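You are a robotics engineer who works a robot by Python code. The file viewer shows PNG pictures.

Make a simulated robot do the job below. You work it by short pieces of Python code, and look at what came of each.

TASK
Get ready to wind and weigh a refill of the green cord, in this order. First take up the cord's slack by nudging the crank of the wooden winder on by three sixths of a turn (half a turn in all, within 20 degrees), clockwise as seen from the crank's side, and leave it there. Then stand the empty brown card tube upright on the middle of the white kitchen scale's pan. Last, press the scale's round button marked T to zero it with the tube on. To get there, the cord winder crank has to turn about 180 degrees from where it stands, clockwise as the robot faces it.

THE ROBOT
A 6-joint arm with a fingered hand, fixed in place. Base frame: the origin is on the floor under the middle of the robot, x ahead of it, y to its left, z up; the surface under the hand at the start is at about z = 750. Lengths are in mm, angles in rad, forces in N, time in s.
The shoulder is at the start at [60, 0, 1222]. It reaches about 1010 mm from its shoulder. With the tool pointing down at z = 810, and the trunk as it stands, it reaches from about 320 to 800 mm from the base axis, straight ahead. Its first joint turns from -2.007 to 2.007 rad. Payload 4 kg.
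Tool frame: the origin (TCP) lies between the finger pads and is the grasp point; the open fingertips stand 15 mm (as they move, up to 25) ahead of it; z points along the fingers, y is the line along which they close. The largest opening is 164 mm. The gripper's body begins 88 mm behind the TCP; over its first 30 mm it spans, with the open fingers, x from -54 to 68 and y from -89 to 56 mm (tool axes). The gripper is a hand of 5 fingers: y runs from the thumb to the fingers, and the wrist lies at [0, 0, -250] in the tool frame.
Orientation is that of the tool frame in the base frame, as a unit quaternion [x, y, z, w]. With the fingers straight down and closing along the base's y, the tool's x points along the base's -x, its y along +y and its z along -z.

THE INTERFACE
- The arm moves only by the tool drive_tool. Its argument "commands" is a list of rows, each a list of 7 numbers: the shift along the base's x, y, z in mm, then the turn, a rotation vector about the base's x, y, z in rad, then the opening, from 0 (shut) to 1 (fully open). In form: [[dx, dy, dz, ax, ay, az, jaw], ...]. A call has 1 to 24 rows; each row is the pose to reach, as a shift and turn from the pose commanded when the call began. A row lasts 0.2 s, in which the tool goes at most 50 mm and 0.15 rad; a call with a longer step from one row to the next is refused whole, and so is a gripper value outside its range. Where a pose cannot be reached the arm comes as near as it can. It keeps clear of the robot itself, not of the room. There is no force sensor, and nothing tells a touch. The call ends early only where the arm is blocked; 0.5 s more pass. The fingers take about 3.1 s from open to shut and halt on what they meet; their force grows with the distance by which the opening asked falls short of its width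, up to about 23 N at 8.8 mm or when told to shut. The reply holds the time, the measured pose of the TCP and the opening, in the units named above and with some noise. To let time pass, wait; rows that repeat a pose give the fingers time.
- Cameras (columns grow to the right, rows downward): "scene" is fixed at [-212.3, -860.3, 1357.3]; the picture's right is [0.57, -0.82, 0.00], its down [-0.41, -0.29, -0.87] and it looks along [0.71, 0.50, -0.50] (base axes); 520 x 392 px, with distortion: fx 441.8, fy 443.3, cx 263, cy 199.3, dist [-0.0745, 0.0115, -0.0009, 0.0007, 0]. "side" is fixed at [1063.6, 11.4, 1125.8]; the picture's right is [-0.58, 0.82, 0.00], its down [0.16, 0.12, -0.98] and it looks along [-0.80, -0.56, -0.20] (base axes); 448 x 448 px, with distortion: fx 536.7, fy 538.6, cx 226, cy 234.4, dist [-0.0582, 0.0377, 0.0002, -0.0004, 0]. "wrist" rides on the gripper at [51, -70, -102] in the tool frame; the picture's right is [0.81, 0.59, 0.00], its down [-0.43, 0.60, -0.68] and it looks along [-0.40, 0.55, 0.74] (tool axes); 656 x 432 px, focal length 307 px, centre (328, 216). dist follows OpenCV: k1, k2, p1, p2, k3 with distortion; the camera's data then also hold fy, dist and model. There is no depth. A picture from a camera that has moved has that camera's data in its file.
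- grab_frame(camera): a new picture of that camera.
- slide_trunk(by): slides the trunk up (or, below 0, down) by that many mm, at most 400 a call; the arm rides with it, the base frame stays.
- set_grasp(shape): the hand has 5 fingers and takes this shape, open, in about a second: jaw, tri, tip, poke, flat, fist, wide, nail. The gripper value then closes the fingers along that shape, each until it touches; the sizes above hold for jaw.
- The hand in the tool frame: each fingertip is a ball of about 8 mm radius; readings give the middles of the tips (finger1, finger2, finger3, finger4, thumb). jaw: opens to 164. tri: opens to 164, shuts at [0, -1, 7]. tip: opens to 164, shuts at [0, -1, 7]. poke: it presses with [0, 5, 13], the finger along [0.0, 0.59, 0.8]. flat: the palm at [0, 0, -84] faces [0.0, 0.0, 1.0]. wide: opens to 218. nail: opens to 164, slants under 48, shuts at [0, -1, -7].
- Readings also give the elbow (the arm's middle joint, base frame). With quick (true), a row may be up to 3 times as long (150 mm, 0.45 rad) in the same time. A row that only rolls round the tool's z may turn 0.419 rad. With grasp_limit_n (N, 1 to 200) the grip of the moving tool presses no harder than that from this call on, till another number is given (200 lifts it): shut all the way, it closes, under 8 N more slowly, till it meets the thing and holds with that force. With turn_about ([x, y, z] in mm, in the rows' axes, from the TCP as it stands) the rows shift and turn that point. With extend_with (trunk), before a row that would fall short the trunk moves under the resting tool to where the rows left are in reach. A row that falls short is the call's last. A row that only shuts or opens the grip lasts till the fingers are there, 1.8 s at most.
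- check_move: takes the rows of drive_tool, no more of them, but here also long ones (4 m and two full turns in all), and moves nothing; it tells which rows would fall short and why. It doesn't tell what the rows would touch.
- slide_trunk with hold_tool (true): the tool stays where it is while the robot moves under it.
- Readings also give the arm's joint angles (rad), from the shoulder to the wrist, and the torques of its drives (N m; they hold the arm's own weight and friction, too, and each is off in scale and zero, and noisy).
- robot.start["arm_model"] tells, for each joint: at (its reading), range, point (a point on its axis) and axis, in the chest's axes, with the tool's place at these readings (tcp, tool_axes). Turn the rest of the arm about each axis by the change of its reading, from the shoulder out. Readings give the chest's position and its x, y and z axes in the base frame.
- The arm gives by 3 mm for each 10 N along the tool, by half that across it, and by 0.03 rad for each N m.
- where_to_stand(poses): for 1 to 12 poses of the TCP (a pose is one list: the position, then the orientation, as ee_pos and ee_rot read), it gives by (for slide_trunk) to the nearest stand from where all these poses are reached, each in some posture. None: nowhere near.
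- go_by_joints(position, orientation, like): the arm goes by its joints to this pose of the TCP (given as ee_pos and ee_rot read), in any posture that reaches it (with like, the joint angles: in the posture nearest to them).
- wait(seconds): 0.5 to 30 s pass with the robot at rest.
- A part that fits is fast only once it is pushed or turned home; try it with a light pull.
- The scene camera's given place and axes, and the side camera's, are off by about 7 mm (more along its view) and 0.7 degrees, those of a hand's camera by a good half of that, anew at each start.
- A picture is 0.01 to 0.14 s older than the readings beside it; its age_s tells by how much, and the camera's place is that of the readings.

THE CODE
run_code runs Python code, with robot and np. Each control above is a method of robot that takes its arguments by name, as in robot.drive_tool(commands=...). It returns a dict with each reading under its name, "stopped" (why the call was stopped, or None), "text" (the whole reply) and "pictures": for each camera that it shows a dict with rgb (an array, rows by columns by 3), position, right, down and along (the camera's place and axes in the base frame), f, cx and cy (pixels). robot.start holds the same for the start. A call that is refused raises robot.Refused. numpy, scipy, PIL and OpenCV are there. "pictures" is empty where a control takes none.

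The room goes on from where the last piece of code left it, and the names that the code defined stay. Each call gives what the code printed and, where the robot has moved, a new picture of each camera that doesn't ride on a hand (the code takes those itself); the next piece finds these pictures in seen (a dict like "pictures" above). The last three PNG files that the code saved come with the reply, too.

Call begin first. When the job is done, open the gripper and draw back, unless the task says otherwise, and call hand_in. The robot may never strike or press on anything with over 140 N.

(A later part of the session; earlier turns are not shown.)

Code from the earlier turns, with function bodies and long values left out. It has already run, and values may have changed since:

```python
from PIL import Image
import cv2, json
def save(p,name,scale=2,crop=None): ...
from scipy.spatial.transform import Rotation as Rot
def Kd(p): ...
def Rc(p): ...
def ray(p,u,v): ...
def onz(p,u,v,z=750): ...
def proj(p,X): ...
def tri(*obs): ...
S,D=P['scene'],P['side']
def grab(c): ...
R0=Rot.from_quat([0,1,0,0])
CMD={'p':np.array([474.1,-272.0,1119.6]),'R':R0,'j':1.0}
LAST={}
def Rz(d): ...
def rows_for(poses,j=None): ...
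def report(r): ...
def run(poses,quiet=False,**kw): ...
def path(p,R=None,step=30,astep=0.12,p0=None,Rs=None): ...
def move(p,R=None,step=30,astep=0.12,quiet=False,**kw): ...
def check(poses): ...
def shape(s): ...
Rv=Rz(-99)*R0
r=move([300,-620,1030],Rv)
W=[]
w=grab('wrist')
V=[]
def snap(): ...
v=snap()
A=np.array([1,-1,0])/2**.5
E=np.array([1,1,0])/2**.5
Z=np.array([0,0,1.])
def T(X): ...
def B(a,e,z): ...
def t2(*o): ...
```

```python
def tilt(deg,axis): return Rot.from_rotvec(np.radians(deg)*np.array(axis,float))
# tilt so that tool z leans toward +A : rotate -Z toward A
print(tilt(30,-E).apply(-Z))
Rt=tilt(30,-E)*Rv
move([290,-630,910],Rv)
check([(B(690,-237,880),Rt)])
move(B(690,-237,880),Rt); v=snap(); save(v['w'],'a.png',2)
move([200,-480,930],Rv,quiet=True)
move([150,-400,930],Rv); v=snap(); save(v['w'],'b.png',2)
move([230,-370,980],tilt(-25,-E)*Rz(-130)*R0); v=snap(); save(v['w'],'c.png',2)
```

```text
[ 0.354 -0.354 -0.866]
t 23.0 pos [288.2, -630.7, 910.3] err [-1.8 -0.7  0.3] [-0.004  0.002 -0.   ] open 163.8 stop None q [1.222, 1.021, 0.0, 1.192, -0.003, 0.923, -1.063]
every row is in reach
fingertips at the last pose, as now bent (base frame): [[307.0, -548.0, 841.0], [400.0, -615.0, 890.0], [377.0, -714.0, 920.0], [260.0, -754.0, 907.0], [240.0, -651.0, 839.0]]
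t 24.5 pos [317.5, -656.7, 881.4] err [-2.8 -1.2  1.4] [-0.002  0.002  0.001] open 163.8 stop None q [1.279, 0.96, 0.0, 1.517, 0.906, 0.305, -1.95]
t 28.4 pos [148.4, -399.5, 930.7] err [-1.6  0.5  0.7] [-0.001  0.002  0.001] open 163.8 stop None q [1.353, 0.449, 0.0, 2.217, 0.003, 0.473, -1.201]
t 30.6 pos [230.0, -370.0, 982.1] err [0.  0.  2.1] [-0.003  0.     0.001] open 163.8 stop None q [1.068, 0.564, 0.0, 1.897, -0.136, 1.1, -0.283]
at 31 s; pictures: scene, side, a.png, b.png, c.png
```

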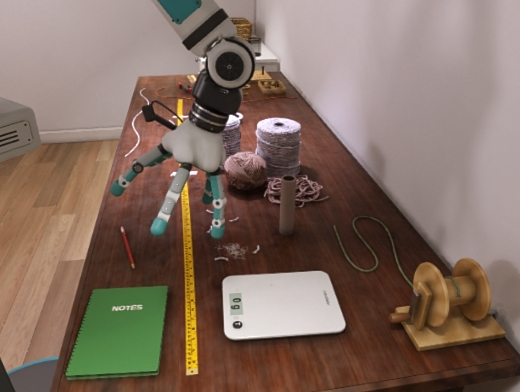

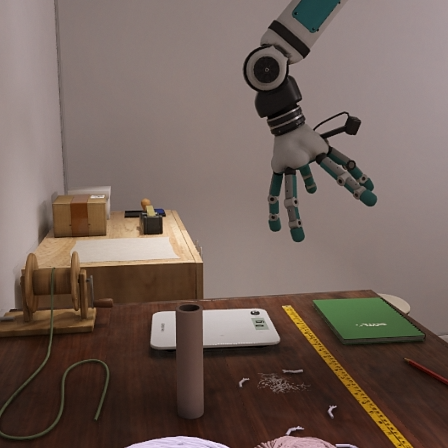

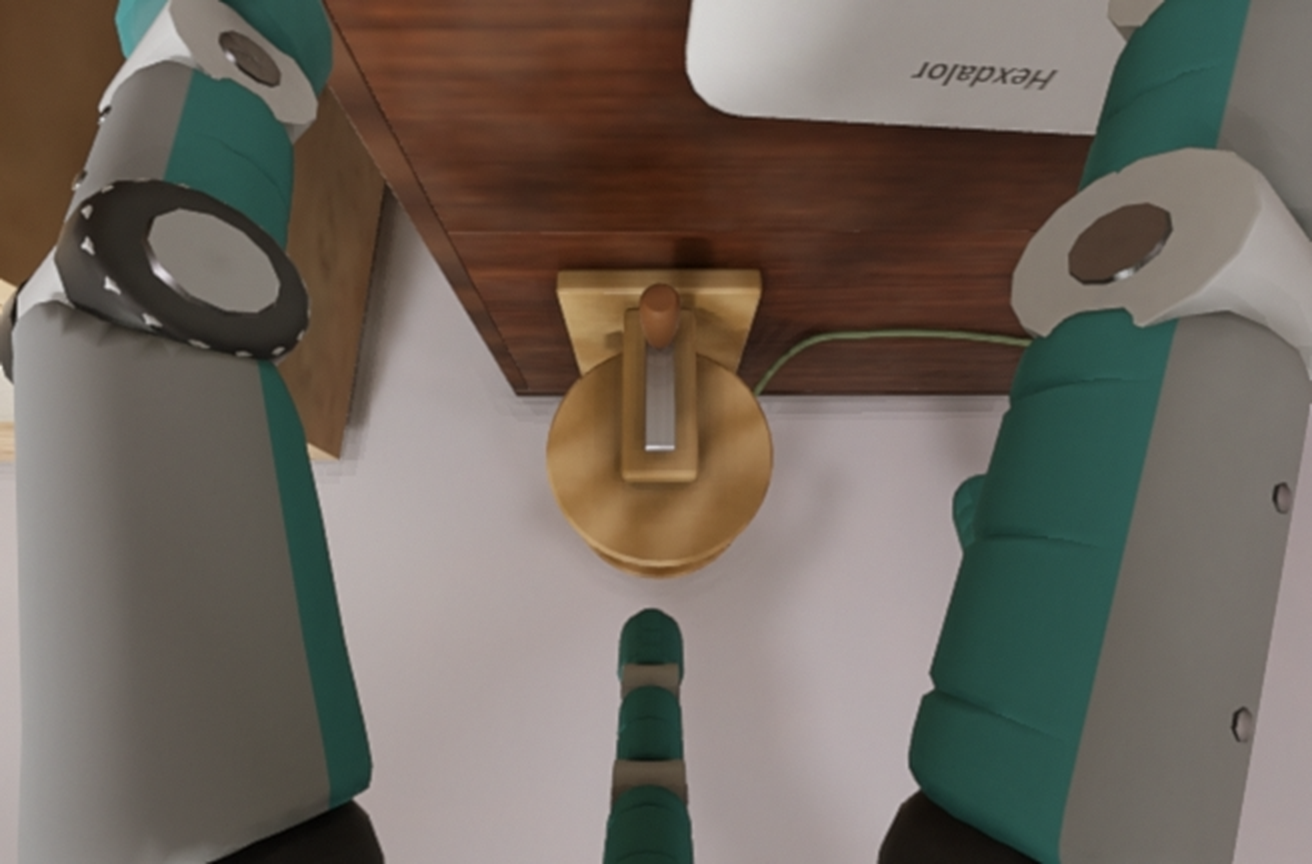

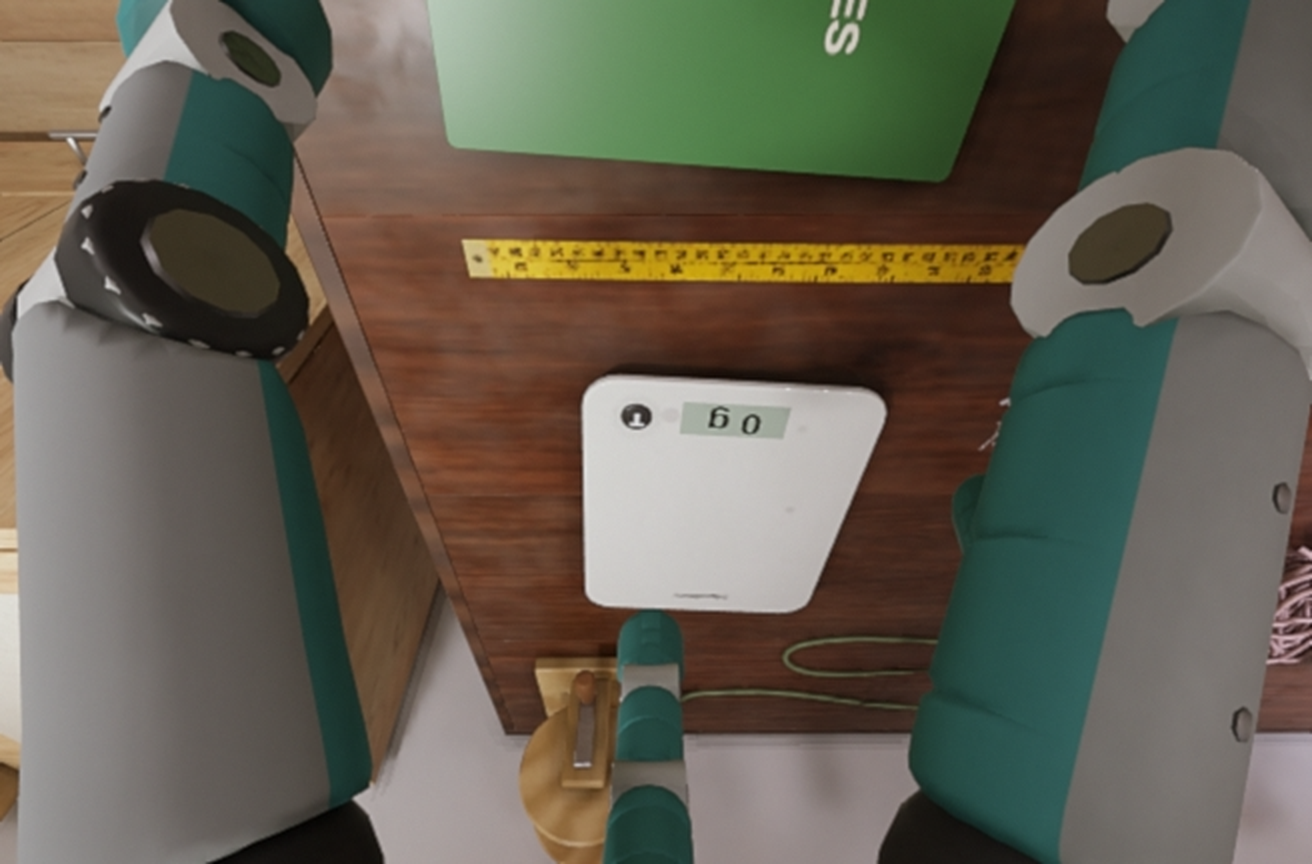

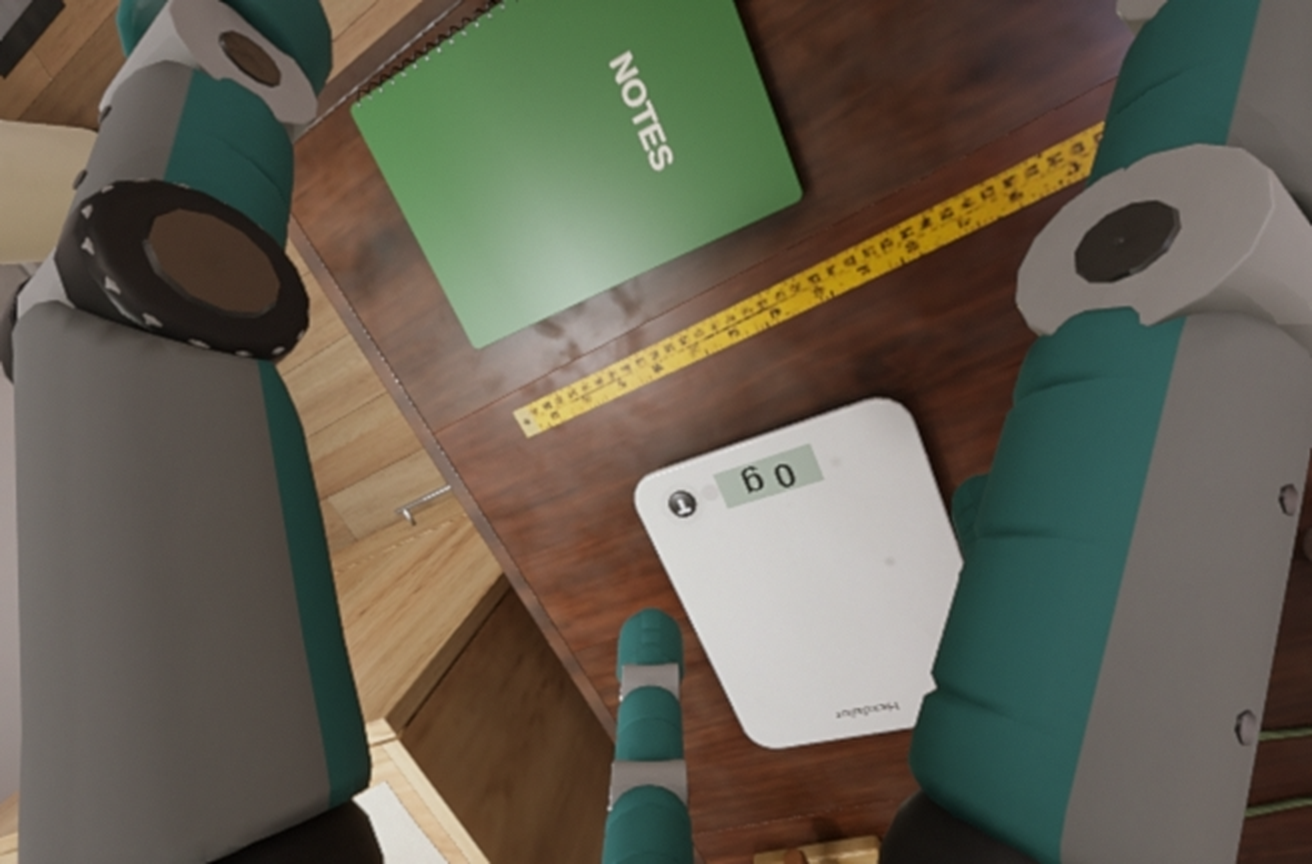

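```python
move([330,-420,980],Rz(-165)*R0); v=snap(); save(v['w'],'a.png',2)
move([400,-400,1000],Rz(-60)*R0); v=snap(); save(v['w'],'b.png',2)
move([300,-520,980],Rz(-40)*R0,quiet=True)
move([200,-590,950],Rz(-10)*R0); v=snap(); save(v['w'],'c.png',2)
```

```text
t 33.1 pos [329.8, -421.3, 981.3] err [-0.2 -1.3  1.3] [ 0.004 -0.003 -0.003] open 163.8 stop None q [1.004, 0.504, 0.0, 1.923, 0.007, 0.716, 0.302]
t 37.2 pos [399.7, -400.6, 1000.5] err [-0.3 -0.6  0.5] [ 0.001  0.002 -0.   ] open 163.8 stop None q [0.867, 0.52, 0.0, 1.831, 0.0, 0.792, -1.395]
t 41.0 pos [199.7, -590.6, 951.0] err [-0.3 -0.6  1. ] [0.002 0.002 0.002] open 163.8 stop None q [1.337, 0.792, 0.0, 1.506, -0.003, 0.845, -2.733]
at 41 s; pictures: scene, side, a.png, b.png, c.png
```

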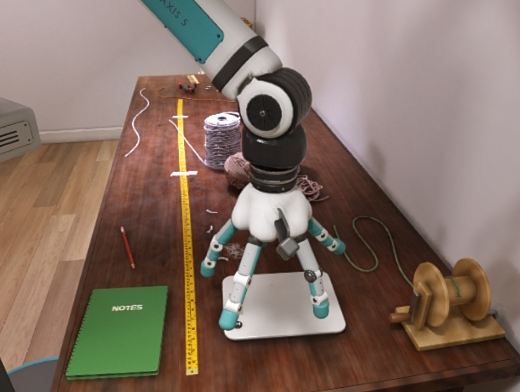

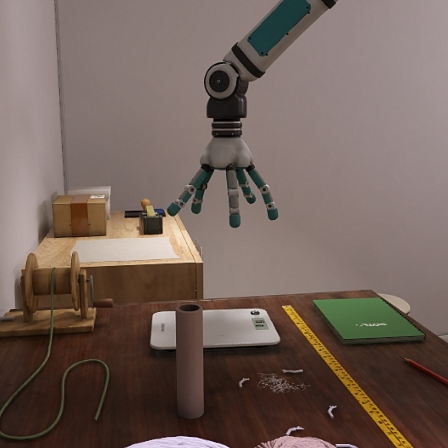

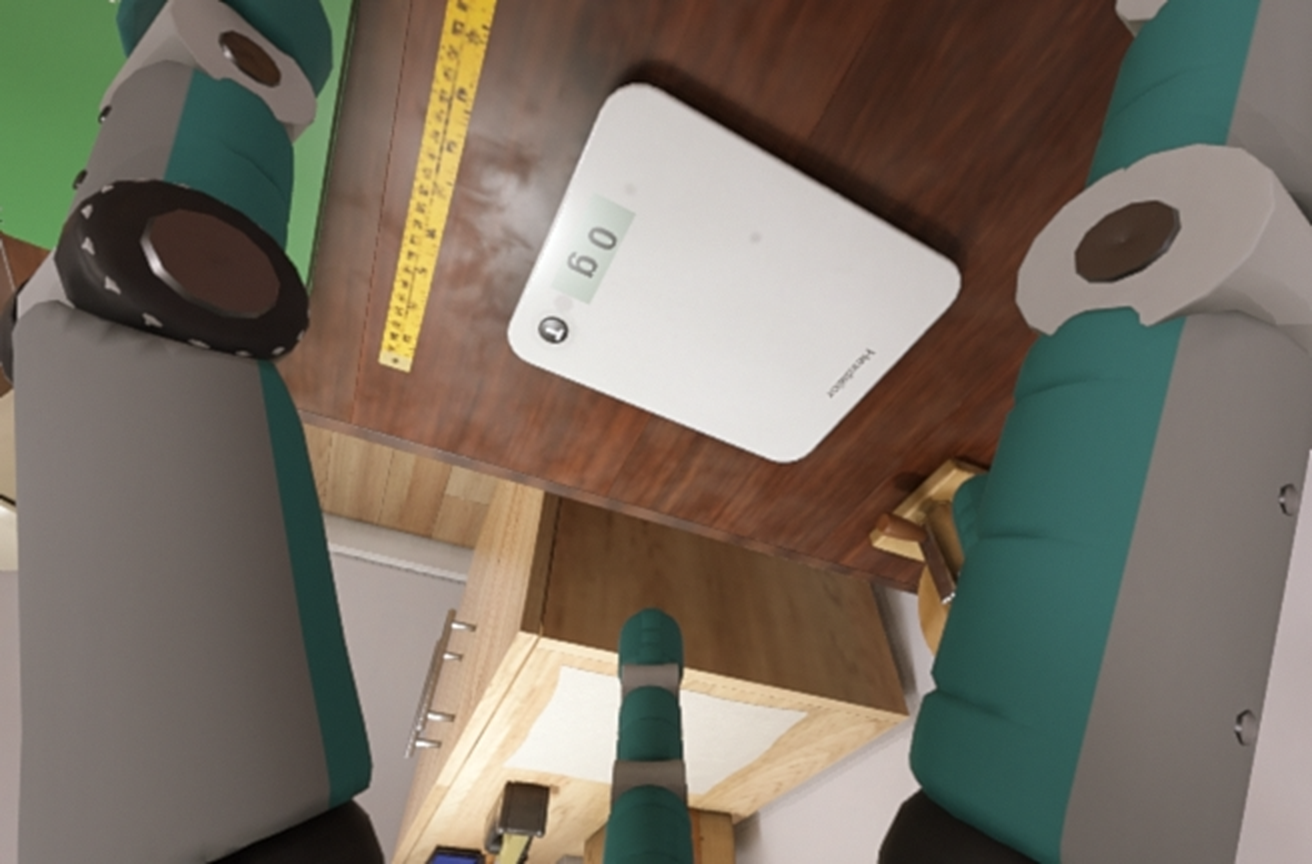

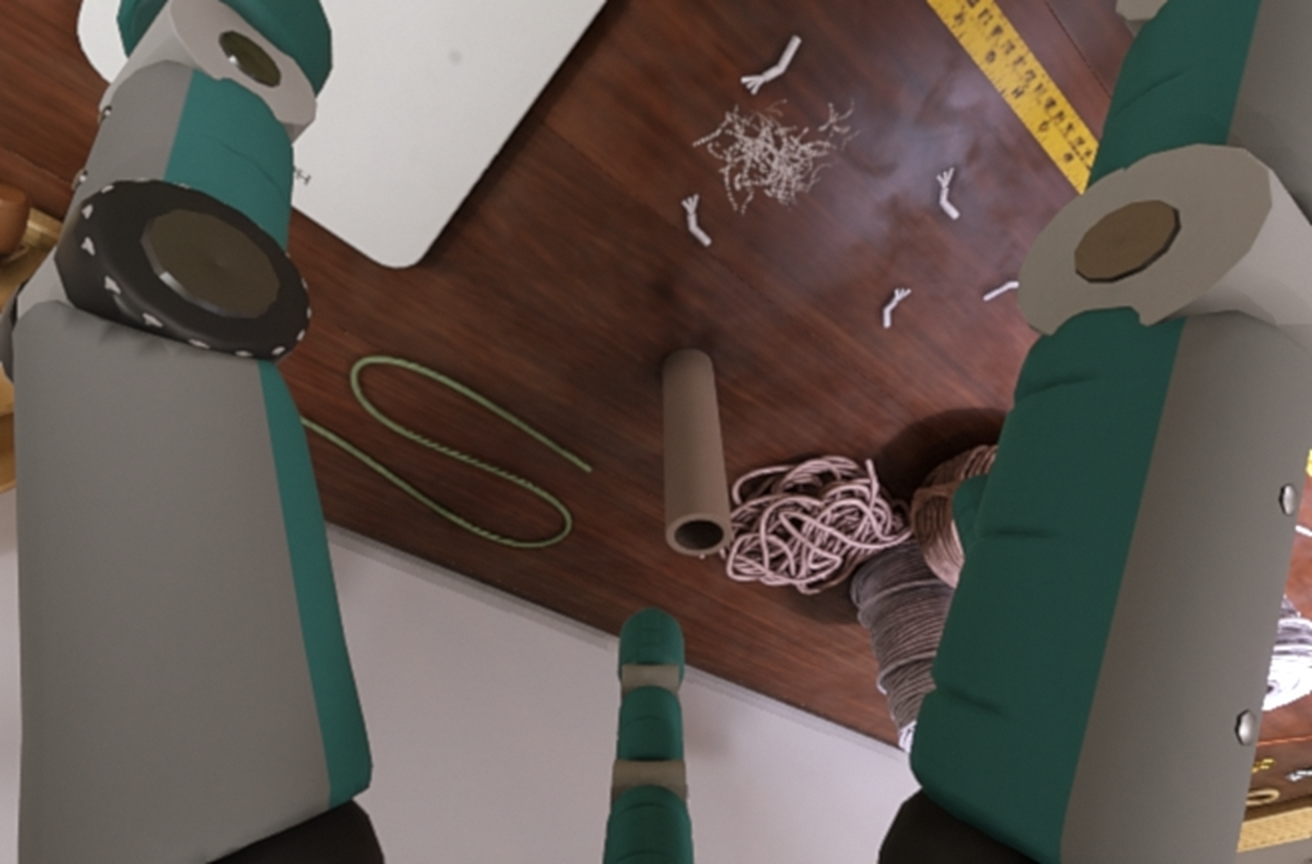

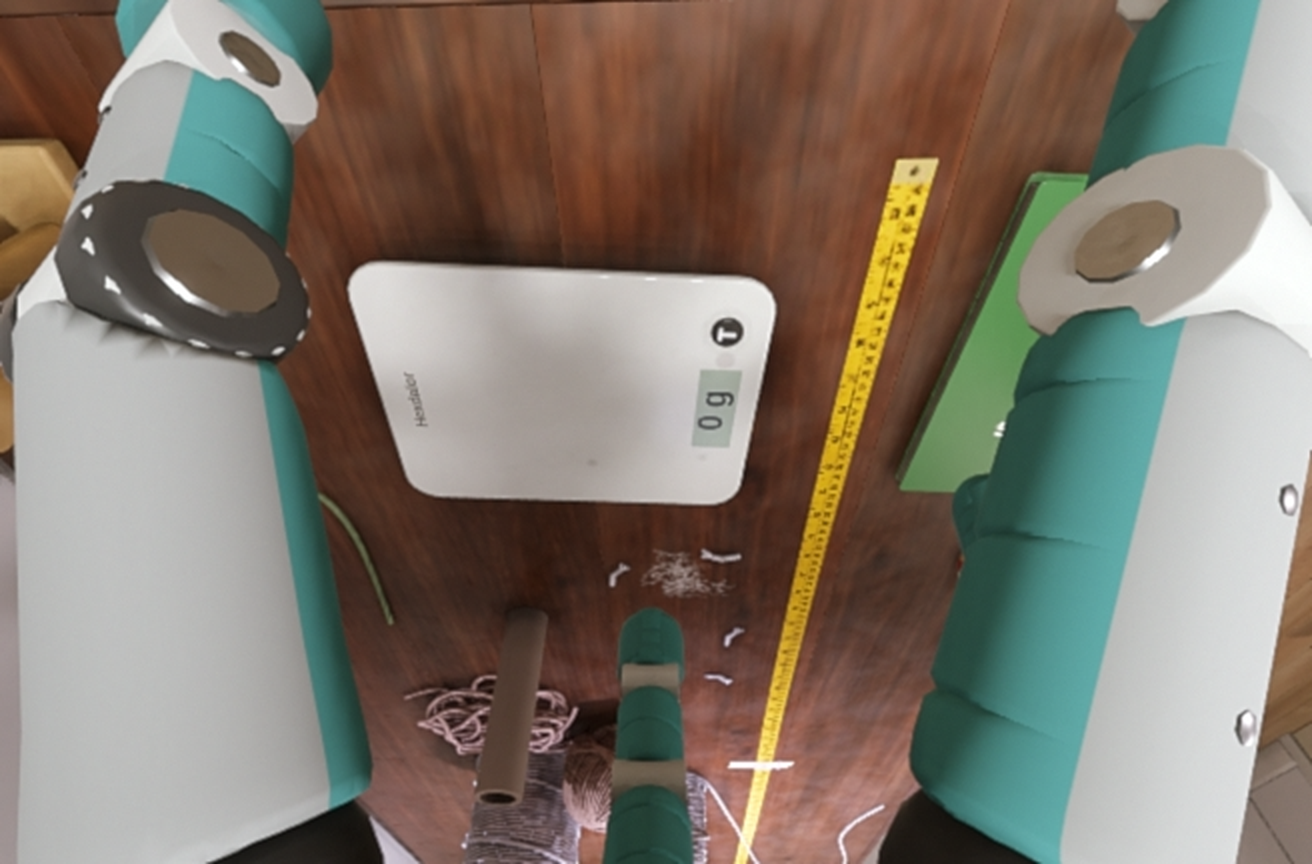

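```python
from scipy.optimize import least_squares
OBS={
'T':{5:(636,416),6:(682,504),7:(552,330),9:(727,332),'S':(594,811),'D':(638,782)},
'hole':{5:(478,258),6:(527,422),7:(395,360),9:(915,171),'S':(480,929)},
'spot':{5:(790,510),6:(890,561),7:(755,238),8:(455,57),9:(592,463),'S':(679,713)},
'H':{0:(828,197),1:(918,314),2:(716,247),3:(941,446),4:(1047,78),6:(896,706),7:(869,354),8:(303,178),9:(421,423)},
'd1':{5:(682,401),6:(714,472),7:(552,287),9:(742,371),'S':(576,788)},
'd2':{5:(680,433),6:(728,508),7:(588,303),9:(700,370),'S':(608,786)},
'd3':{5:(783,439),6:(823,476),7:(635,213),9:(692,446),'S':(605,732)},
'd4':{5:(791,407),6:(811,444),7:(594,195),9:(731,447),'S':(573,733)},
'tube':{8:(698,533),9:(499,797),'S':(721,445),'D':(473,770)},
'cord':{8:(591,469),9:(391,624),'S':(836,565),'D':(240,1050)},
'bn':{0:(577,355),1:(562,490),3:(556,447),4:(560,270),5:(537,659),'S':(1047,875)},
'bf':{0:(708,355),1:(735,489),2:(742,463),3:(698,508),4:(759,270),7:(951,459),'D':(232,828)},
'tc':{0:(530,507),1:(510,643),3:(361,565),4:(516,394),5:(505,734)},
'armtop':{0:(640,441),3:(623,619),4:(660,449),5:(584,766),'S':(1040,733),'D':(229,688)},
'htip':{0:(641,347),1:(648,498),2:(632,514),3:(664,490),4:(660,298),5:(584,680),7:(882,524),'S':(979,795),'D':(281,757)},
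'bit1':{8:(797,38),9:(739,557),'S':(538,647),'D':(756,927)},
'bit2':{8:(708,243),9:(612,585),'S':(647,614),'D':(601,966)},
'nbk':{5:(947,182),6:(803,198),'S':(419,715),'D':(856,848)},
}
def adj(p,x):
    q=dict(p); R=Rc(p); q['position']=np.array(p['position'])+R.T@x[:3]
    R2=Rot.from_rotvec(x[3:6]).as_matrix()@R; q['right'],q['down'],q['along']=R2; return q
def cam(k,C):
    if k=='S': return adj(S,C[1]),2.5
    if k=='D': return adj(D,C[2]),2.5
    return adj(V[k]['w'],C[0]),2
names=list(OBS)
def init():
    return np.array([tri(*[(cam(k,np.zeros((3,6)))[0],u/cam(k,np.zeros((3,6)))[1],v/cam(k,np.zeros((3,6)))[1]) for k,(u,v) in OBS[n].items()])[0] for n in names])
NV=len(V)
EXTRA=[]
def resid(x,det=False):
    C=x[:18].reshape(3,6); dv=x[18:18+6*NV].reshape(NV,6); X=x[18+6*NV:].reshape(-1,3); out=[]
    cams={k:cam(k,C) for k in list(range(NV))+['S','D']}
    for k in range(NV): cams[k]=(adj(cams[k][0],dv[k]),2)
    for n,Xi in zip(names,X):
        for k,uv in OBS[n].items():
            p,s=cams[k]; e=proj(p,Xi)[0]-np.array(uv)/s; out+=list(e/0.6)
            if det and np.linalg.norm(e)>1.2: print(n,k,e)
    for k,Xk,uv in EXTRA:
        e=proj(cams[k][0],Xk)[0]-np.array(uv); out+=list(e/0.8)
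        if det and np.linalg.norm(e)>1.2: print('x',k,e)
    out+=list(C[0,:3]/3)+list(C[0,3:]/0.006)
    for c in C[1:]: out+=list(c[:3]/6)+list(c[3:]/0.01)
    out+=list((dv[:,:3]/0.6).ravel())+list((dv[:,3:]/0.002).ravel())
    return np.array(out)
x0=np.r_[np.zeros(18+6*NV),init().ravel()]
sol=least_squares(resid,x0,loss='soft_l1',x_scale='jac')
resid(sol.x,True)
C=sol.x[:18].reshape(3,6); print(C,sol.cost)
PT=dict(zip(names,sol.x[18+6*NV:].reshape(-1,3)))
for n in names: print(n,PT[n].round(1),T(PT[n]))
```

```text
d1 5 [1.248 0.116]
d4 9 [-1.277  0.213]
htip 0 [-0.13  -1.322]
[[ 1.63  -7.276  2.55  -0.006  0.001 -0.005]
 [ 4.962  3.099  2.135 -0.003 -0.001  0.009]
 [ 0.911  1.778 -6.714  0.004 -0.002  0.001]] 36.79914756350397
T [ 236.2 -500.2  767.2] [ 520.7 -186.7  767.2]
hole [ 122.6 -492.8  748.4] [ 435.2 -261.7  748.4]
spot [ 362.2 -488.8  766.4] [601.7 -89.6 766.4]
H [ 406.8 -584.9  767.9] [ 701.2 -125.9  767.9]
d1 [ 248.1 -474.7  765.9] [ 511.1 -160.2  765.9]
d2 [ 263.3 -492.2  766.5] [ 534.2 -161.9  766.5]
d3 [ 307.9 -453.2  766.4] [ 538.2 -102.8  766.4]
d4 [ 292.6 -436.2  767.1] [ 515.3 -101.6  767.1]
tube [ 564.4 -395.4  893.9] [678.7 119.5 893.9]
cord [ 655.1 -479.5  750.5] [802.3 124.1 750.5]
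bn [ 382.6 -785.3  750.8] [ 825.9 -284.8  750.8]
bf [ 452.1 -717.   749.8] [ 826.7 -187.3  749.8]
tc [ 462.5 -947.3  749.5] [ 996.9 -342.9  749.5]
armtop [ 417.7 -752.3  841.2] [ 827.3 -236.6  841.2]
htip [ 392.4 -726.7  786.5] [ 791.4 -236.4  786.5]
bit1 [ 375.2 -328.   751.1] [497.3  33.3 751.1]
bit2 [ 473.4 -376.3  751.8] [600.9  68.6 751.8]
nbk [ 243.2 -316.   760. ] [395.5 -51.5 760. ]
at 41 s; pictures: none, as the robot has not moved
```

```python
DV=sol.x[18:18+6*NV].reshape(NV,6)
def fix(p,c): return adj(p,C[{'wrist':0,'scene':1,'side':2}[c]])
def gw(): return fix(grab('wrist'),'wrist')
def gs(): return fix(grab('scene'),'scene')
def gd(): return fix(grab('side'),'side')
WV=[adj(fix(V[i]['w'],'wrist'),DV[i]) for i in range(NV)]
S2,D2=fix(S,'scene'),fix(D,'side')
def ona(p,u,v,a):
    o,r=ray(p,u,v); return o+r*(a-o@A)/(r@A)
def one(p,u,v,e):
    o,r=ray(p,u,v); return o+r*(e-o@E)/(r@E)
# side view features on plane e=-236.4
for n,(u,v) in dict(axle=(710,362),armtop=(733,320),armbot=(742,585),hroot=(750,550),htip=(903,543),htop=(850,508),hbot=(850,581),fl_top=(603,128),fl_bot=(612,607),drumtop=(520,267),drumbot=(520,472),post=(668,285)).items():
    print(n,T(one(D2,u/8,235+v/8,-236.4)))
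def overlay(p,curves,name,scale=4,crop=None,ret=False):
    im=Image.fromarray(p['rgb']); crop=crop or (0,0,im.width,im.height)
    im=im.crop(crop); im=np.array(im.resize((int(im.width*scale),int(im.height*scale)),Image.LANCZOS))
    for cu in curves:
        uv=(proj(p,cu)-np.array(crop[:2]))*scale
        if len(uv)==1: cv2.drawMarker(im,tuple(int(k) for k in uv[0]),(255,0,0),cv2.MARKER_CROSS,10,1)
        else: cv2.polylines(im,[uv.round().astype(np.int32)],False,(0,255,255),1,cv2.LINE_AA)
    if ret: return im
    Image.fromarray(im).save(name)
def circ(a,e,z,r): return np.array([B(a,e+r*np.cos(t),z+r*np.sin(t)) for t in np.linspace(0,2*np.pi,50)])
def hcirc(c,r): return np.array([np.array(c)+[r*np.cos(t),r*np.sin(t),0] for t in np.linspace(0,2*np.pi,50)])
cur=[circ(857,-236.4,834,55),circ(796,-236.4,786.5,9),circ(826,-236.4,786.5,7.5),circ(810,-236.4,834,47.5),[B(827,-236.4,834)]]
overlay(WV[4],cur,'a.png',6,(250,120,410,300))
overlay(D2,cur,'b.png',8,(0,235,130,345))
# scale outline
for i in (6,7,9):
    pass
def topview(p,z,a0,a1,e0,e1,s=3):
    aa,ee=np.meshgrid(np.arange(a0,a1,1/s),np.arange(e1,e0,-1/s))
    X=aa[...,None]*A+ee[...,None]*E+z*Z
    uv=proj(p,X.reshape(-1,3)).reshape(*aa.shape,2).astype(np.float32)-0.5
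    return cv2.remap(p['rgb'],uv[...,0],uv[...,1],cv2.INTER_CUBIC)
Image.fromarray(np.hstack([topview(WV[7],766.6,480,740,-240,-20),topview(WV[9],766.6,480,740,-240,-20)])).save('c.png')
```

```text
axle [ 833.1 -236.4  832.8]
armtop [ 827.3 -236.4  842.8]
armbot [ 828.5 -236.4  777.1]
hroot [ 826.2 -236.4  785.8]
htip [ 790.1 -236.4  785.6]
htop [ 802.2 -236.4  795. ]
hbot [ 803.1 -236.4  776.7]
fl_top [ 854.6 -236.4  890.4]
fl_bot [ 859.1 -236.4  773.3]
drumtop [ 875.4 -236.4  857.9]
drumbot [ 878.4 -236.4  807.9]
post [ 841.8 -236.4  852. ]
at 41 s; pictures: a.png, b.png, c.png
```

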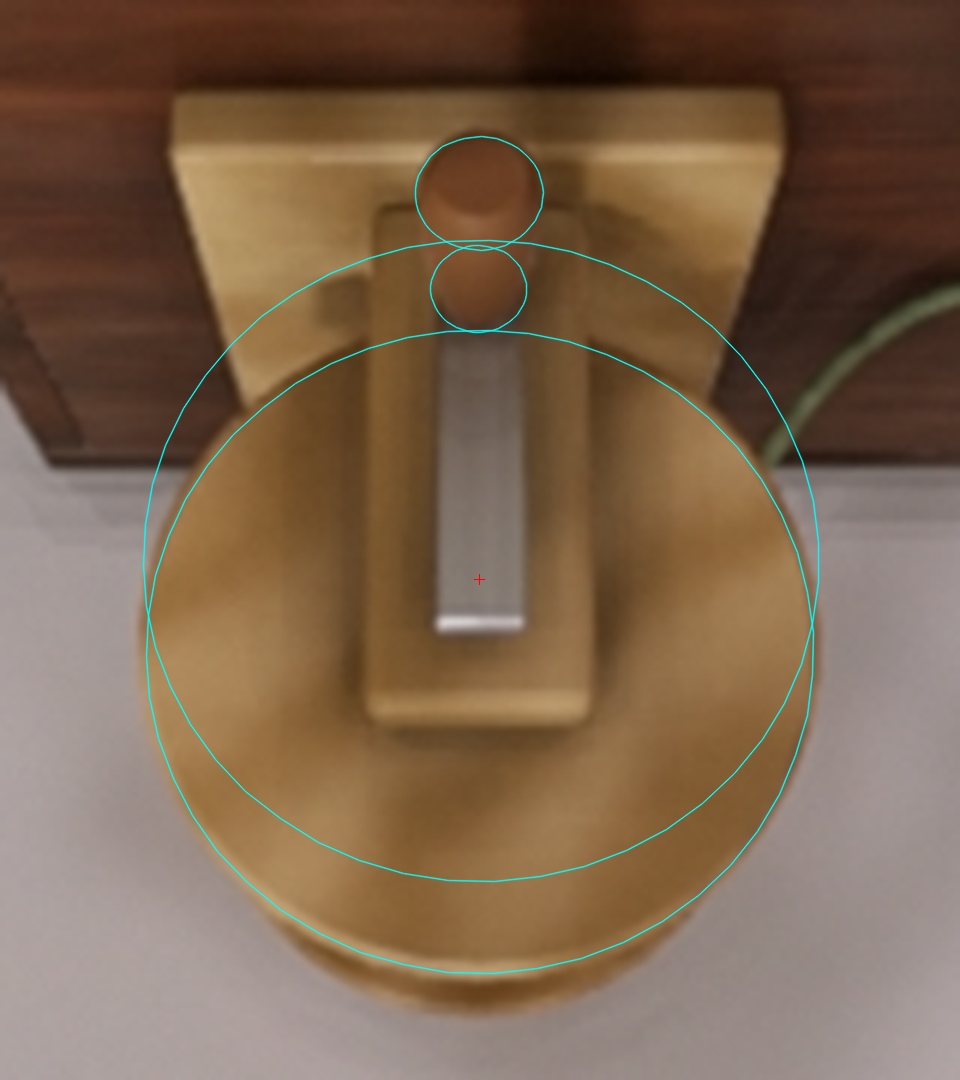

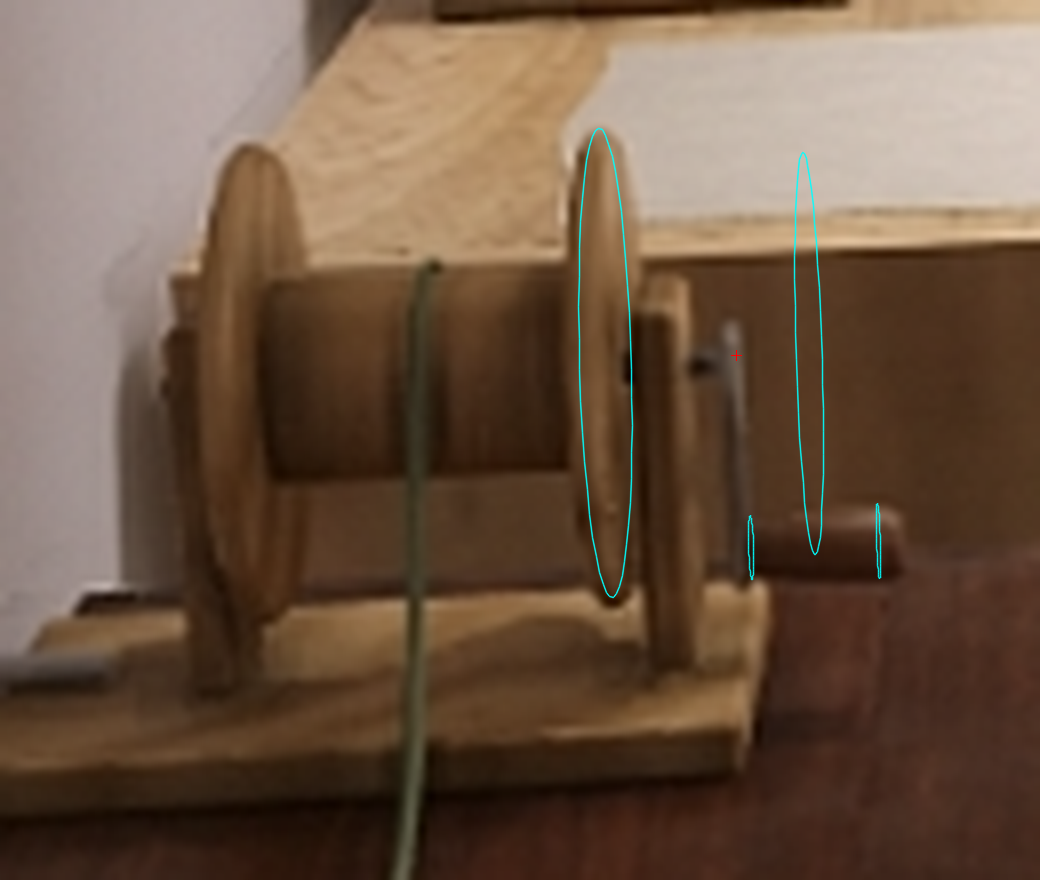

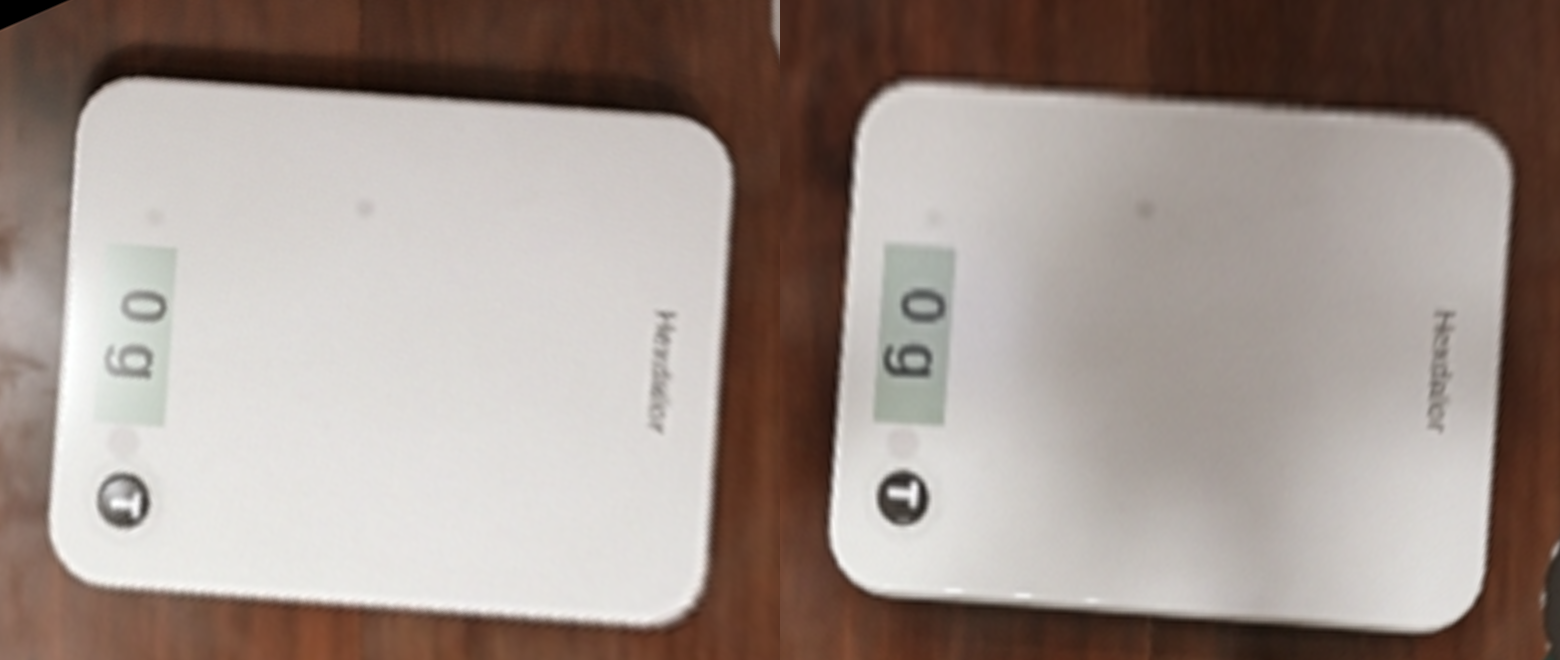

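```python
HE,HZ,RC=-236.4,832.7,46.5
th=np.radians(45)
zt=np.cos(th)*A-np.sin(th)*Z; yt=np.sin(th)*A+np.cos(th)*Z; xt=np.cross(yt,zt)
Rk=Rot.from_matrix(np.c_[xt,yt,zt])
move([240,-580,960],Rz(-70)*R0,quiet=True)
r=shape('poke'); r=robot.wait(seconds=1); print(r['fingertips'])
BALL=np.array([0.3,0.5,6.7])
def ballpose(a,phi,R=48): 
    f=np.radians(phi); return (B(a,HE+R*np.sin(f),HZ-R*np.cos(f))-Rk.apply(BALL),Rk)
pre=B(730,-264,880)
check([(pre,Rk),ballpose(745,-35)]+[ballpose(803,f) for f in range(-35,166,20)])
move(pre,Rk)
v=snap(); save(v['w'],'a.png',2); print(v['r']['text'])
```

```text
[[25.8, -7.5, -32.0], [16.6, 21.8, -31.6], [-15.6, 22.5, -32.4], [-25.8, -8.0, -31.6], [0.1, 0.2, 6.3]]
every row is in reach
fingertips at the last pose, as now bent (base frame): [[403.0, -685.0, 901.0], [411.0, -707.0, 923.0], [389.0, -730.0, 923.0], [367.0, -722.0, 901.0], [408.0, -726.0, 880.0]]
t 49.1 pos [329.2, -704.6, 881.2] err [-0.3 -1.7  1.2] [0.    0.006 0.006] open 0.1 stop None q [1.326, 1.051, 0.0, 1.457, 1.754, 0.377, -2.176]
t: 49.6
ee_pos: [329.1, -704.2, 881.4]
ee_rot: [0.853, 0.357, 0.145, 0.352]
opening: 0.1
shape: poke
fingertips: [[25.8, -7.5, -32.0], [16.6, 21.8, -31.6], [-15.6, 22.5, -32.4], [-25.8, -8.0, -31.6], [0.1, 0.2, 6.3]]
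joint angles: [1.326, 1.051, 0.0, 1.459, 1.758, 0.379, -2.182]
joint torques: [-0.31, -33.15, -0.24, -10.2, 0.23, 0.33, -0.16]
elbow: [140.7, -316.8, 1365.9]
trunk travel left (down, up): [-750.0, 240.0]
chest position: [-0.0, -2.0, 1221.0]
chest axes: [[1.0, 0.0, -0.0003], [0.0, 1.0, 0.0017], [0.0003, -0.0017, 1.0]]
at 50 s; pictures: scene, side, a.png
```

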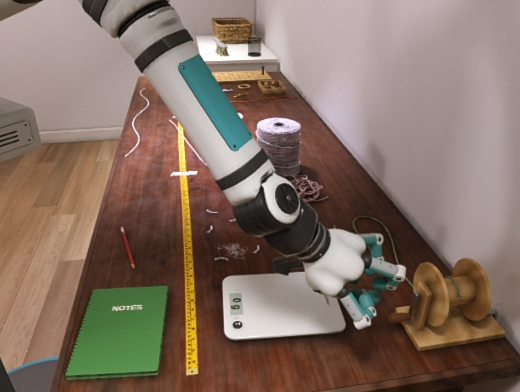

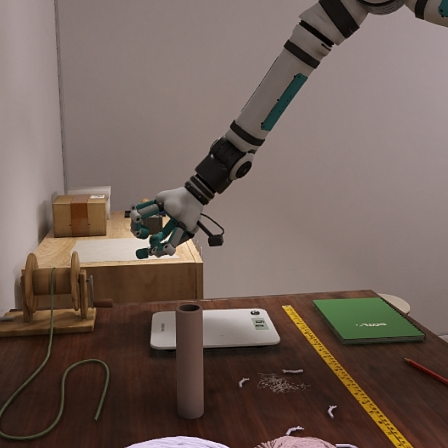

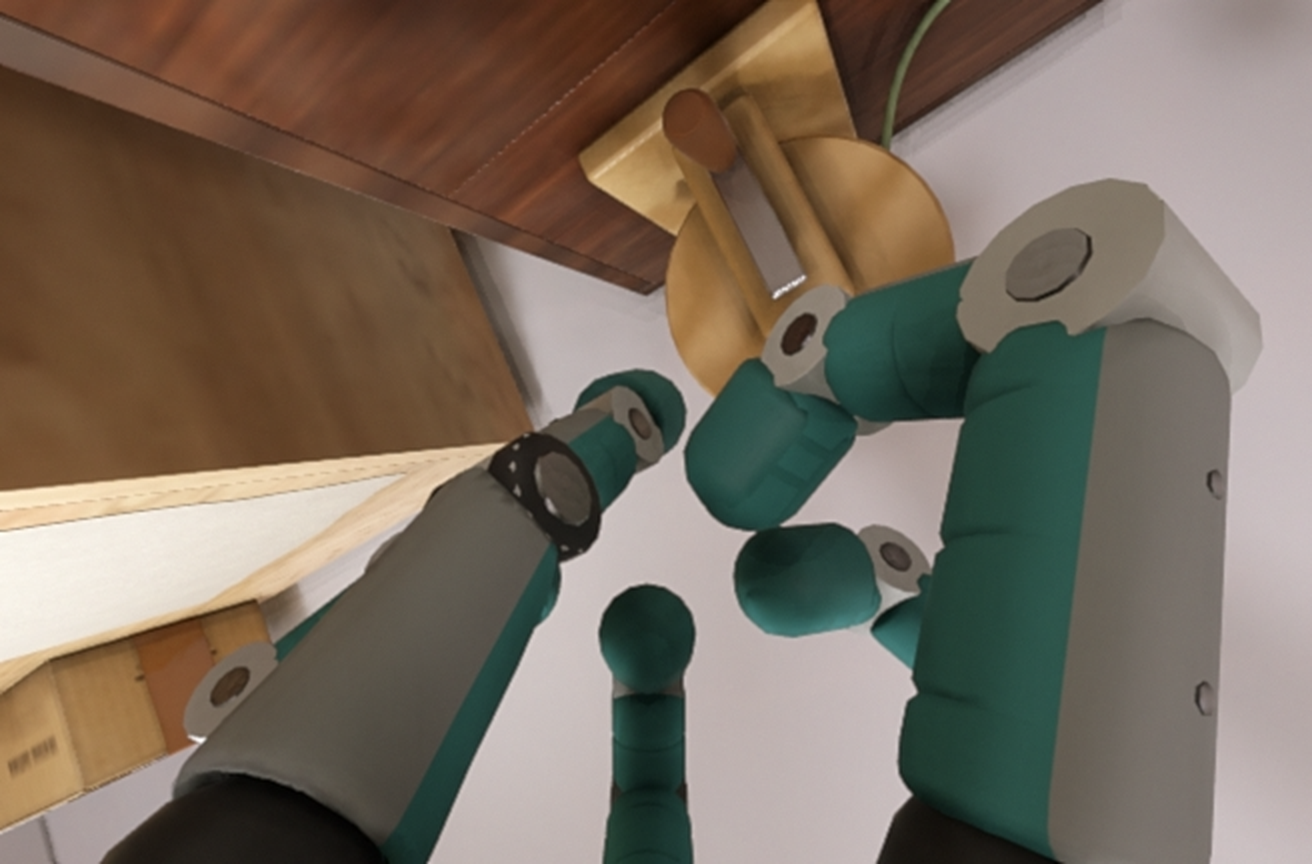

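```python
def ballnow():
    r=robot.wait(seconds=0.5); return np.array(r['ee_pos'])+Rot.from_quat(r['ee_rot']).apply(r['fingertips'][4]),r
def look(phi=0):
    b,r=ballnow(); print('ball',T(b),'thumb',r['fingertips'][4],'tq',r['joint torques'])
    f=np.radians(phi); he,hz=HE+RC*np.sin(f),HZ-RC*np.cos(f)
    cur=[circ(797,he,hz,9),[b]]
    overlay(gd(),cur,'a.png',5,(20,195,240,355))
    overlay(gs(),cur,'b.png',5,(290,220,520,370))
    overlay(gw(),cur+[circ(827,HE,HZ,RC)],'c.png',2)
move(ballpose(755,-35)[0]+[0,0,25],step=20,quiet=True)
move(ballpose(770,-35)[0],step=8)
look()
```

```text
t 52.1 pos [353.9, -728.7, 797.5] err [-0.1 -1.  -0.3] [-0.001  0.002 -0.002] open 0.1 stop None q [1.297, 1.306, 0.0, 1.192, 1.77, 0.358, -2.162]
ball [ 770.  -264.9  793.3] thumb [0.1, 0.2, 6.3] tq [-0.34, -35.6, -0.29, -10.06, 0.19, 0.31, -0.22]
at 53 s; pictures: scene, side, a.png, b.png, c.png
```

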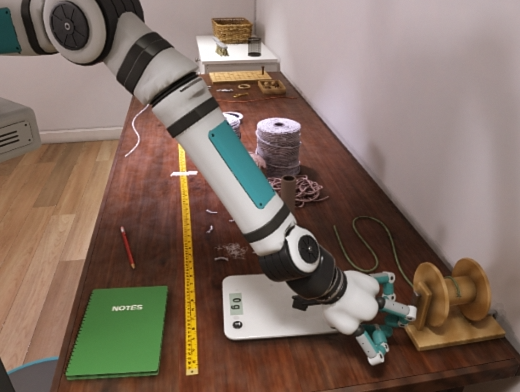

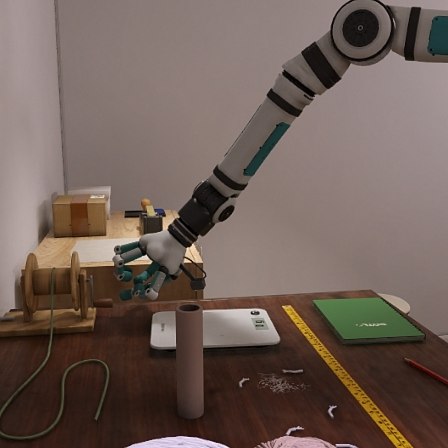

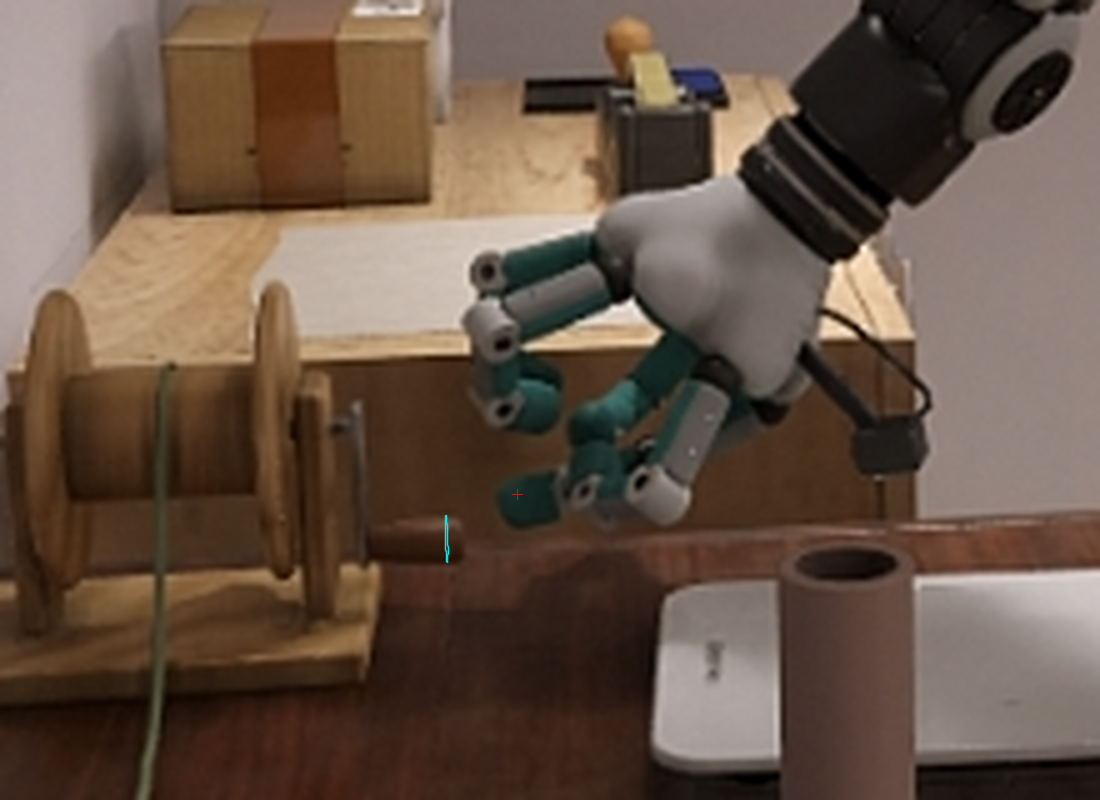

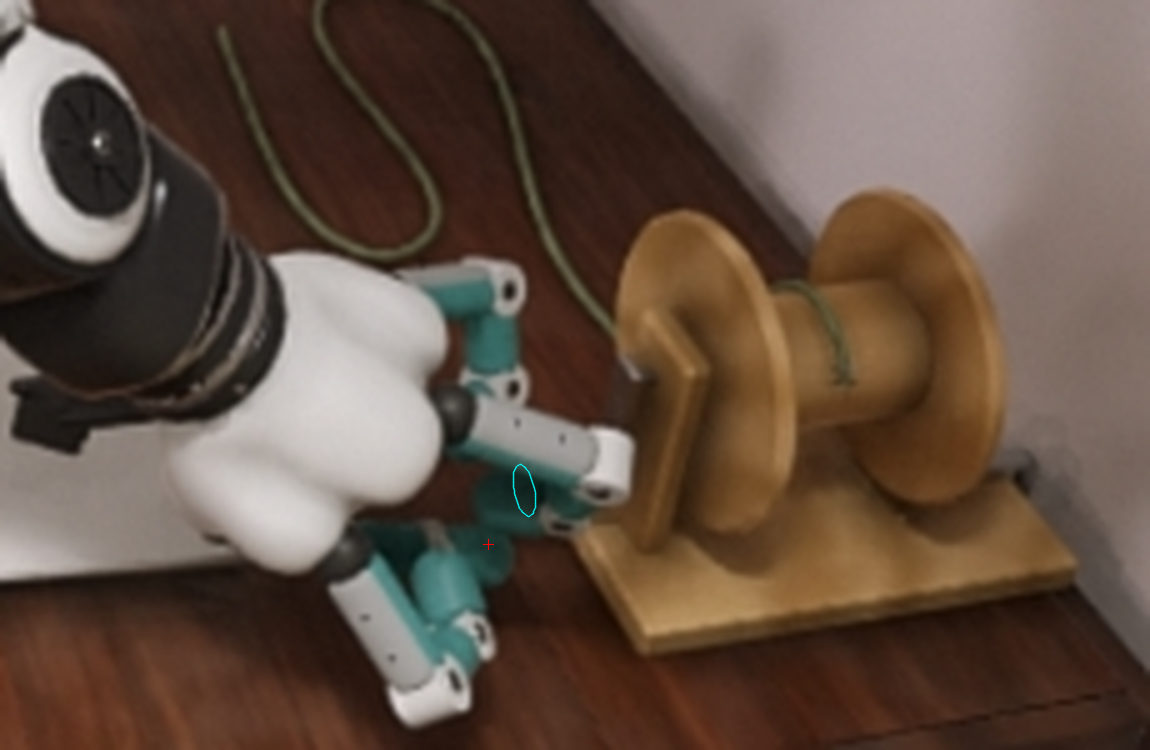

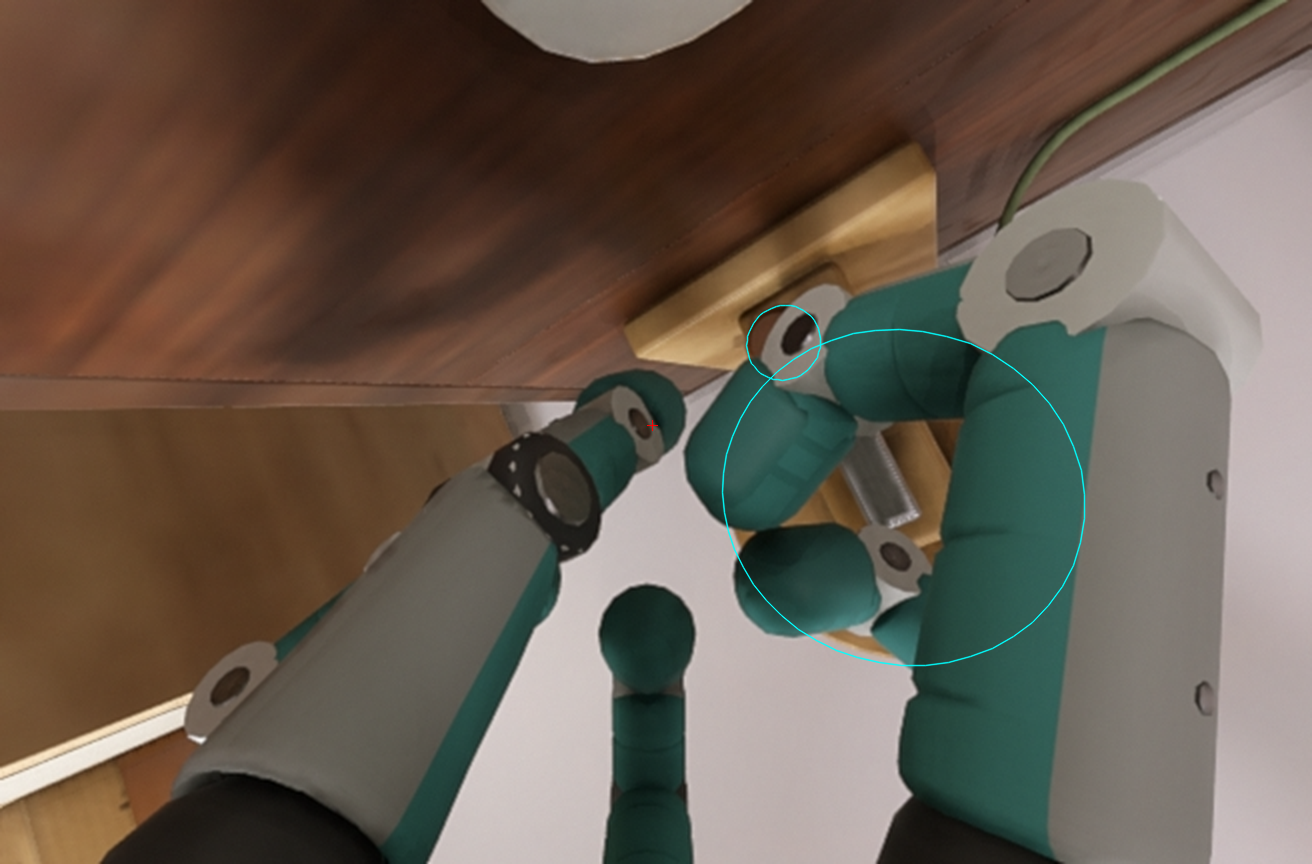

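```python
move(ballpose(803,-35)[0],step=6)
TQ=[]
def arc(f0,f1,st=3,a=803,R=47.5):
    n=int(np.ceil(abs(f1-f0)/st))
    r=run([ballpose(a,f,R) for f in np.linspace(f0,f1,n+1)[1:]])
    print('  ',f1,'thumb',r['fingertips'][4],'tq',r['joint torques']); return r
arc(-35,-24); arc(-24,-10); arc(-10,5)
look(28)
```

```text
t 54.3 pos [377.3, -751.5, 798.9] err [-0.1 -0.5  1.1] [-0.001  0.002 -0.002] open 0.1 stop None q [1.272, 1.379, 0.0, 1.028, 1.541, 0.333, -1.899]
t 55.3 pos [382.7, -746.3, 795.0] err [-0.5 -1.1  1.3] [-0.001  0.001 -0.004] open 0.1 stop None q [1.262, 1.379, 0.0, 1.042, 1.592, 0.328, -1.943]
   -24 thumb [0.1, 0.2, 6.3] tq [0.14, -37.23, -0.63, -10.6, 0.23, 0.21, -0.22]
t 56.8 pos [389.9, -739.4, 790.6] err [-1.1 -2.   0.3] [-0.001  0.002 -0.002] open 0.1 stop None q [1.246, 1.375, 0.0, 1.061, 1.655, 0.318, -1.997]
   -10 thumb [0.1, 0.2, 6.3] tq [-0.79, -36.35, -0.35, -10.09, 0.24, 0.24, -0.2]
t 58.0 pos [398.2, -729.5, 791.0] err [-1.6 -0.8  1.2] [-0.002  0.004 -0.001] open 0.1 stop None q [1.229, 1.361, 0.0, 1.091, 1.721, 0.309, -2.054]
   5 thumb [0.3, -1.5, 7.4] tq [-0.65, -36.2, -0.36, -10.27, 0.15, 0.32, -0.17]
ball [ 801.7 -234.   784.8] thumb [0.3, -1.5, 7.4] tq [-0.3, -35.73, -0.35, -10.47, 0.19, 0.36, -0.24]
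at 59 s; pictures: scene, side, a.png, b.png, c.png
```

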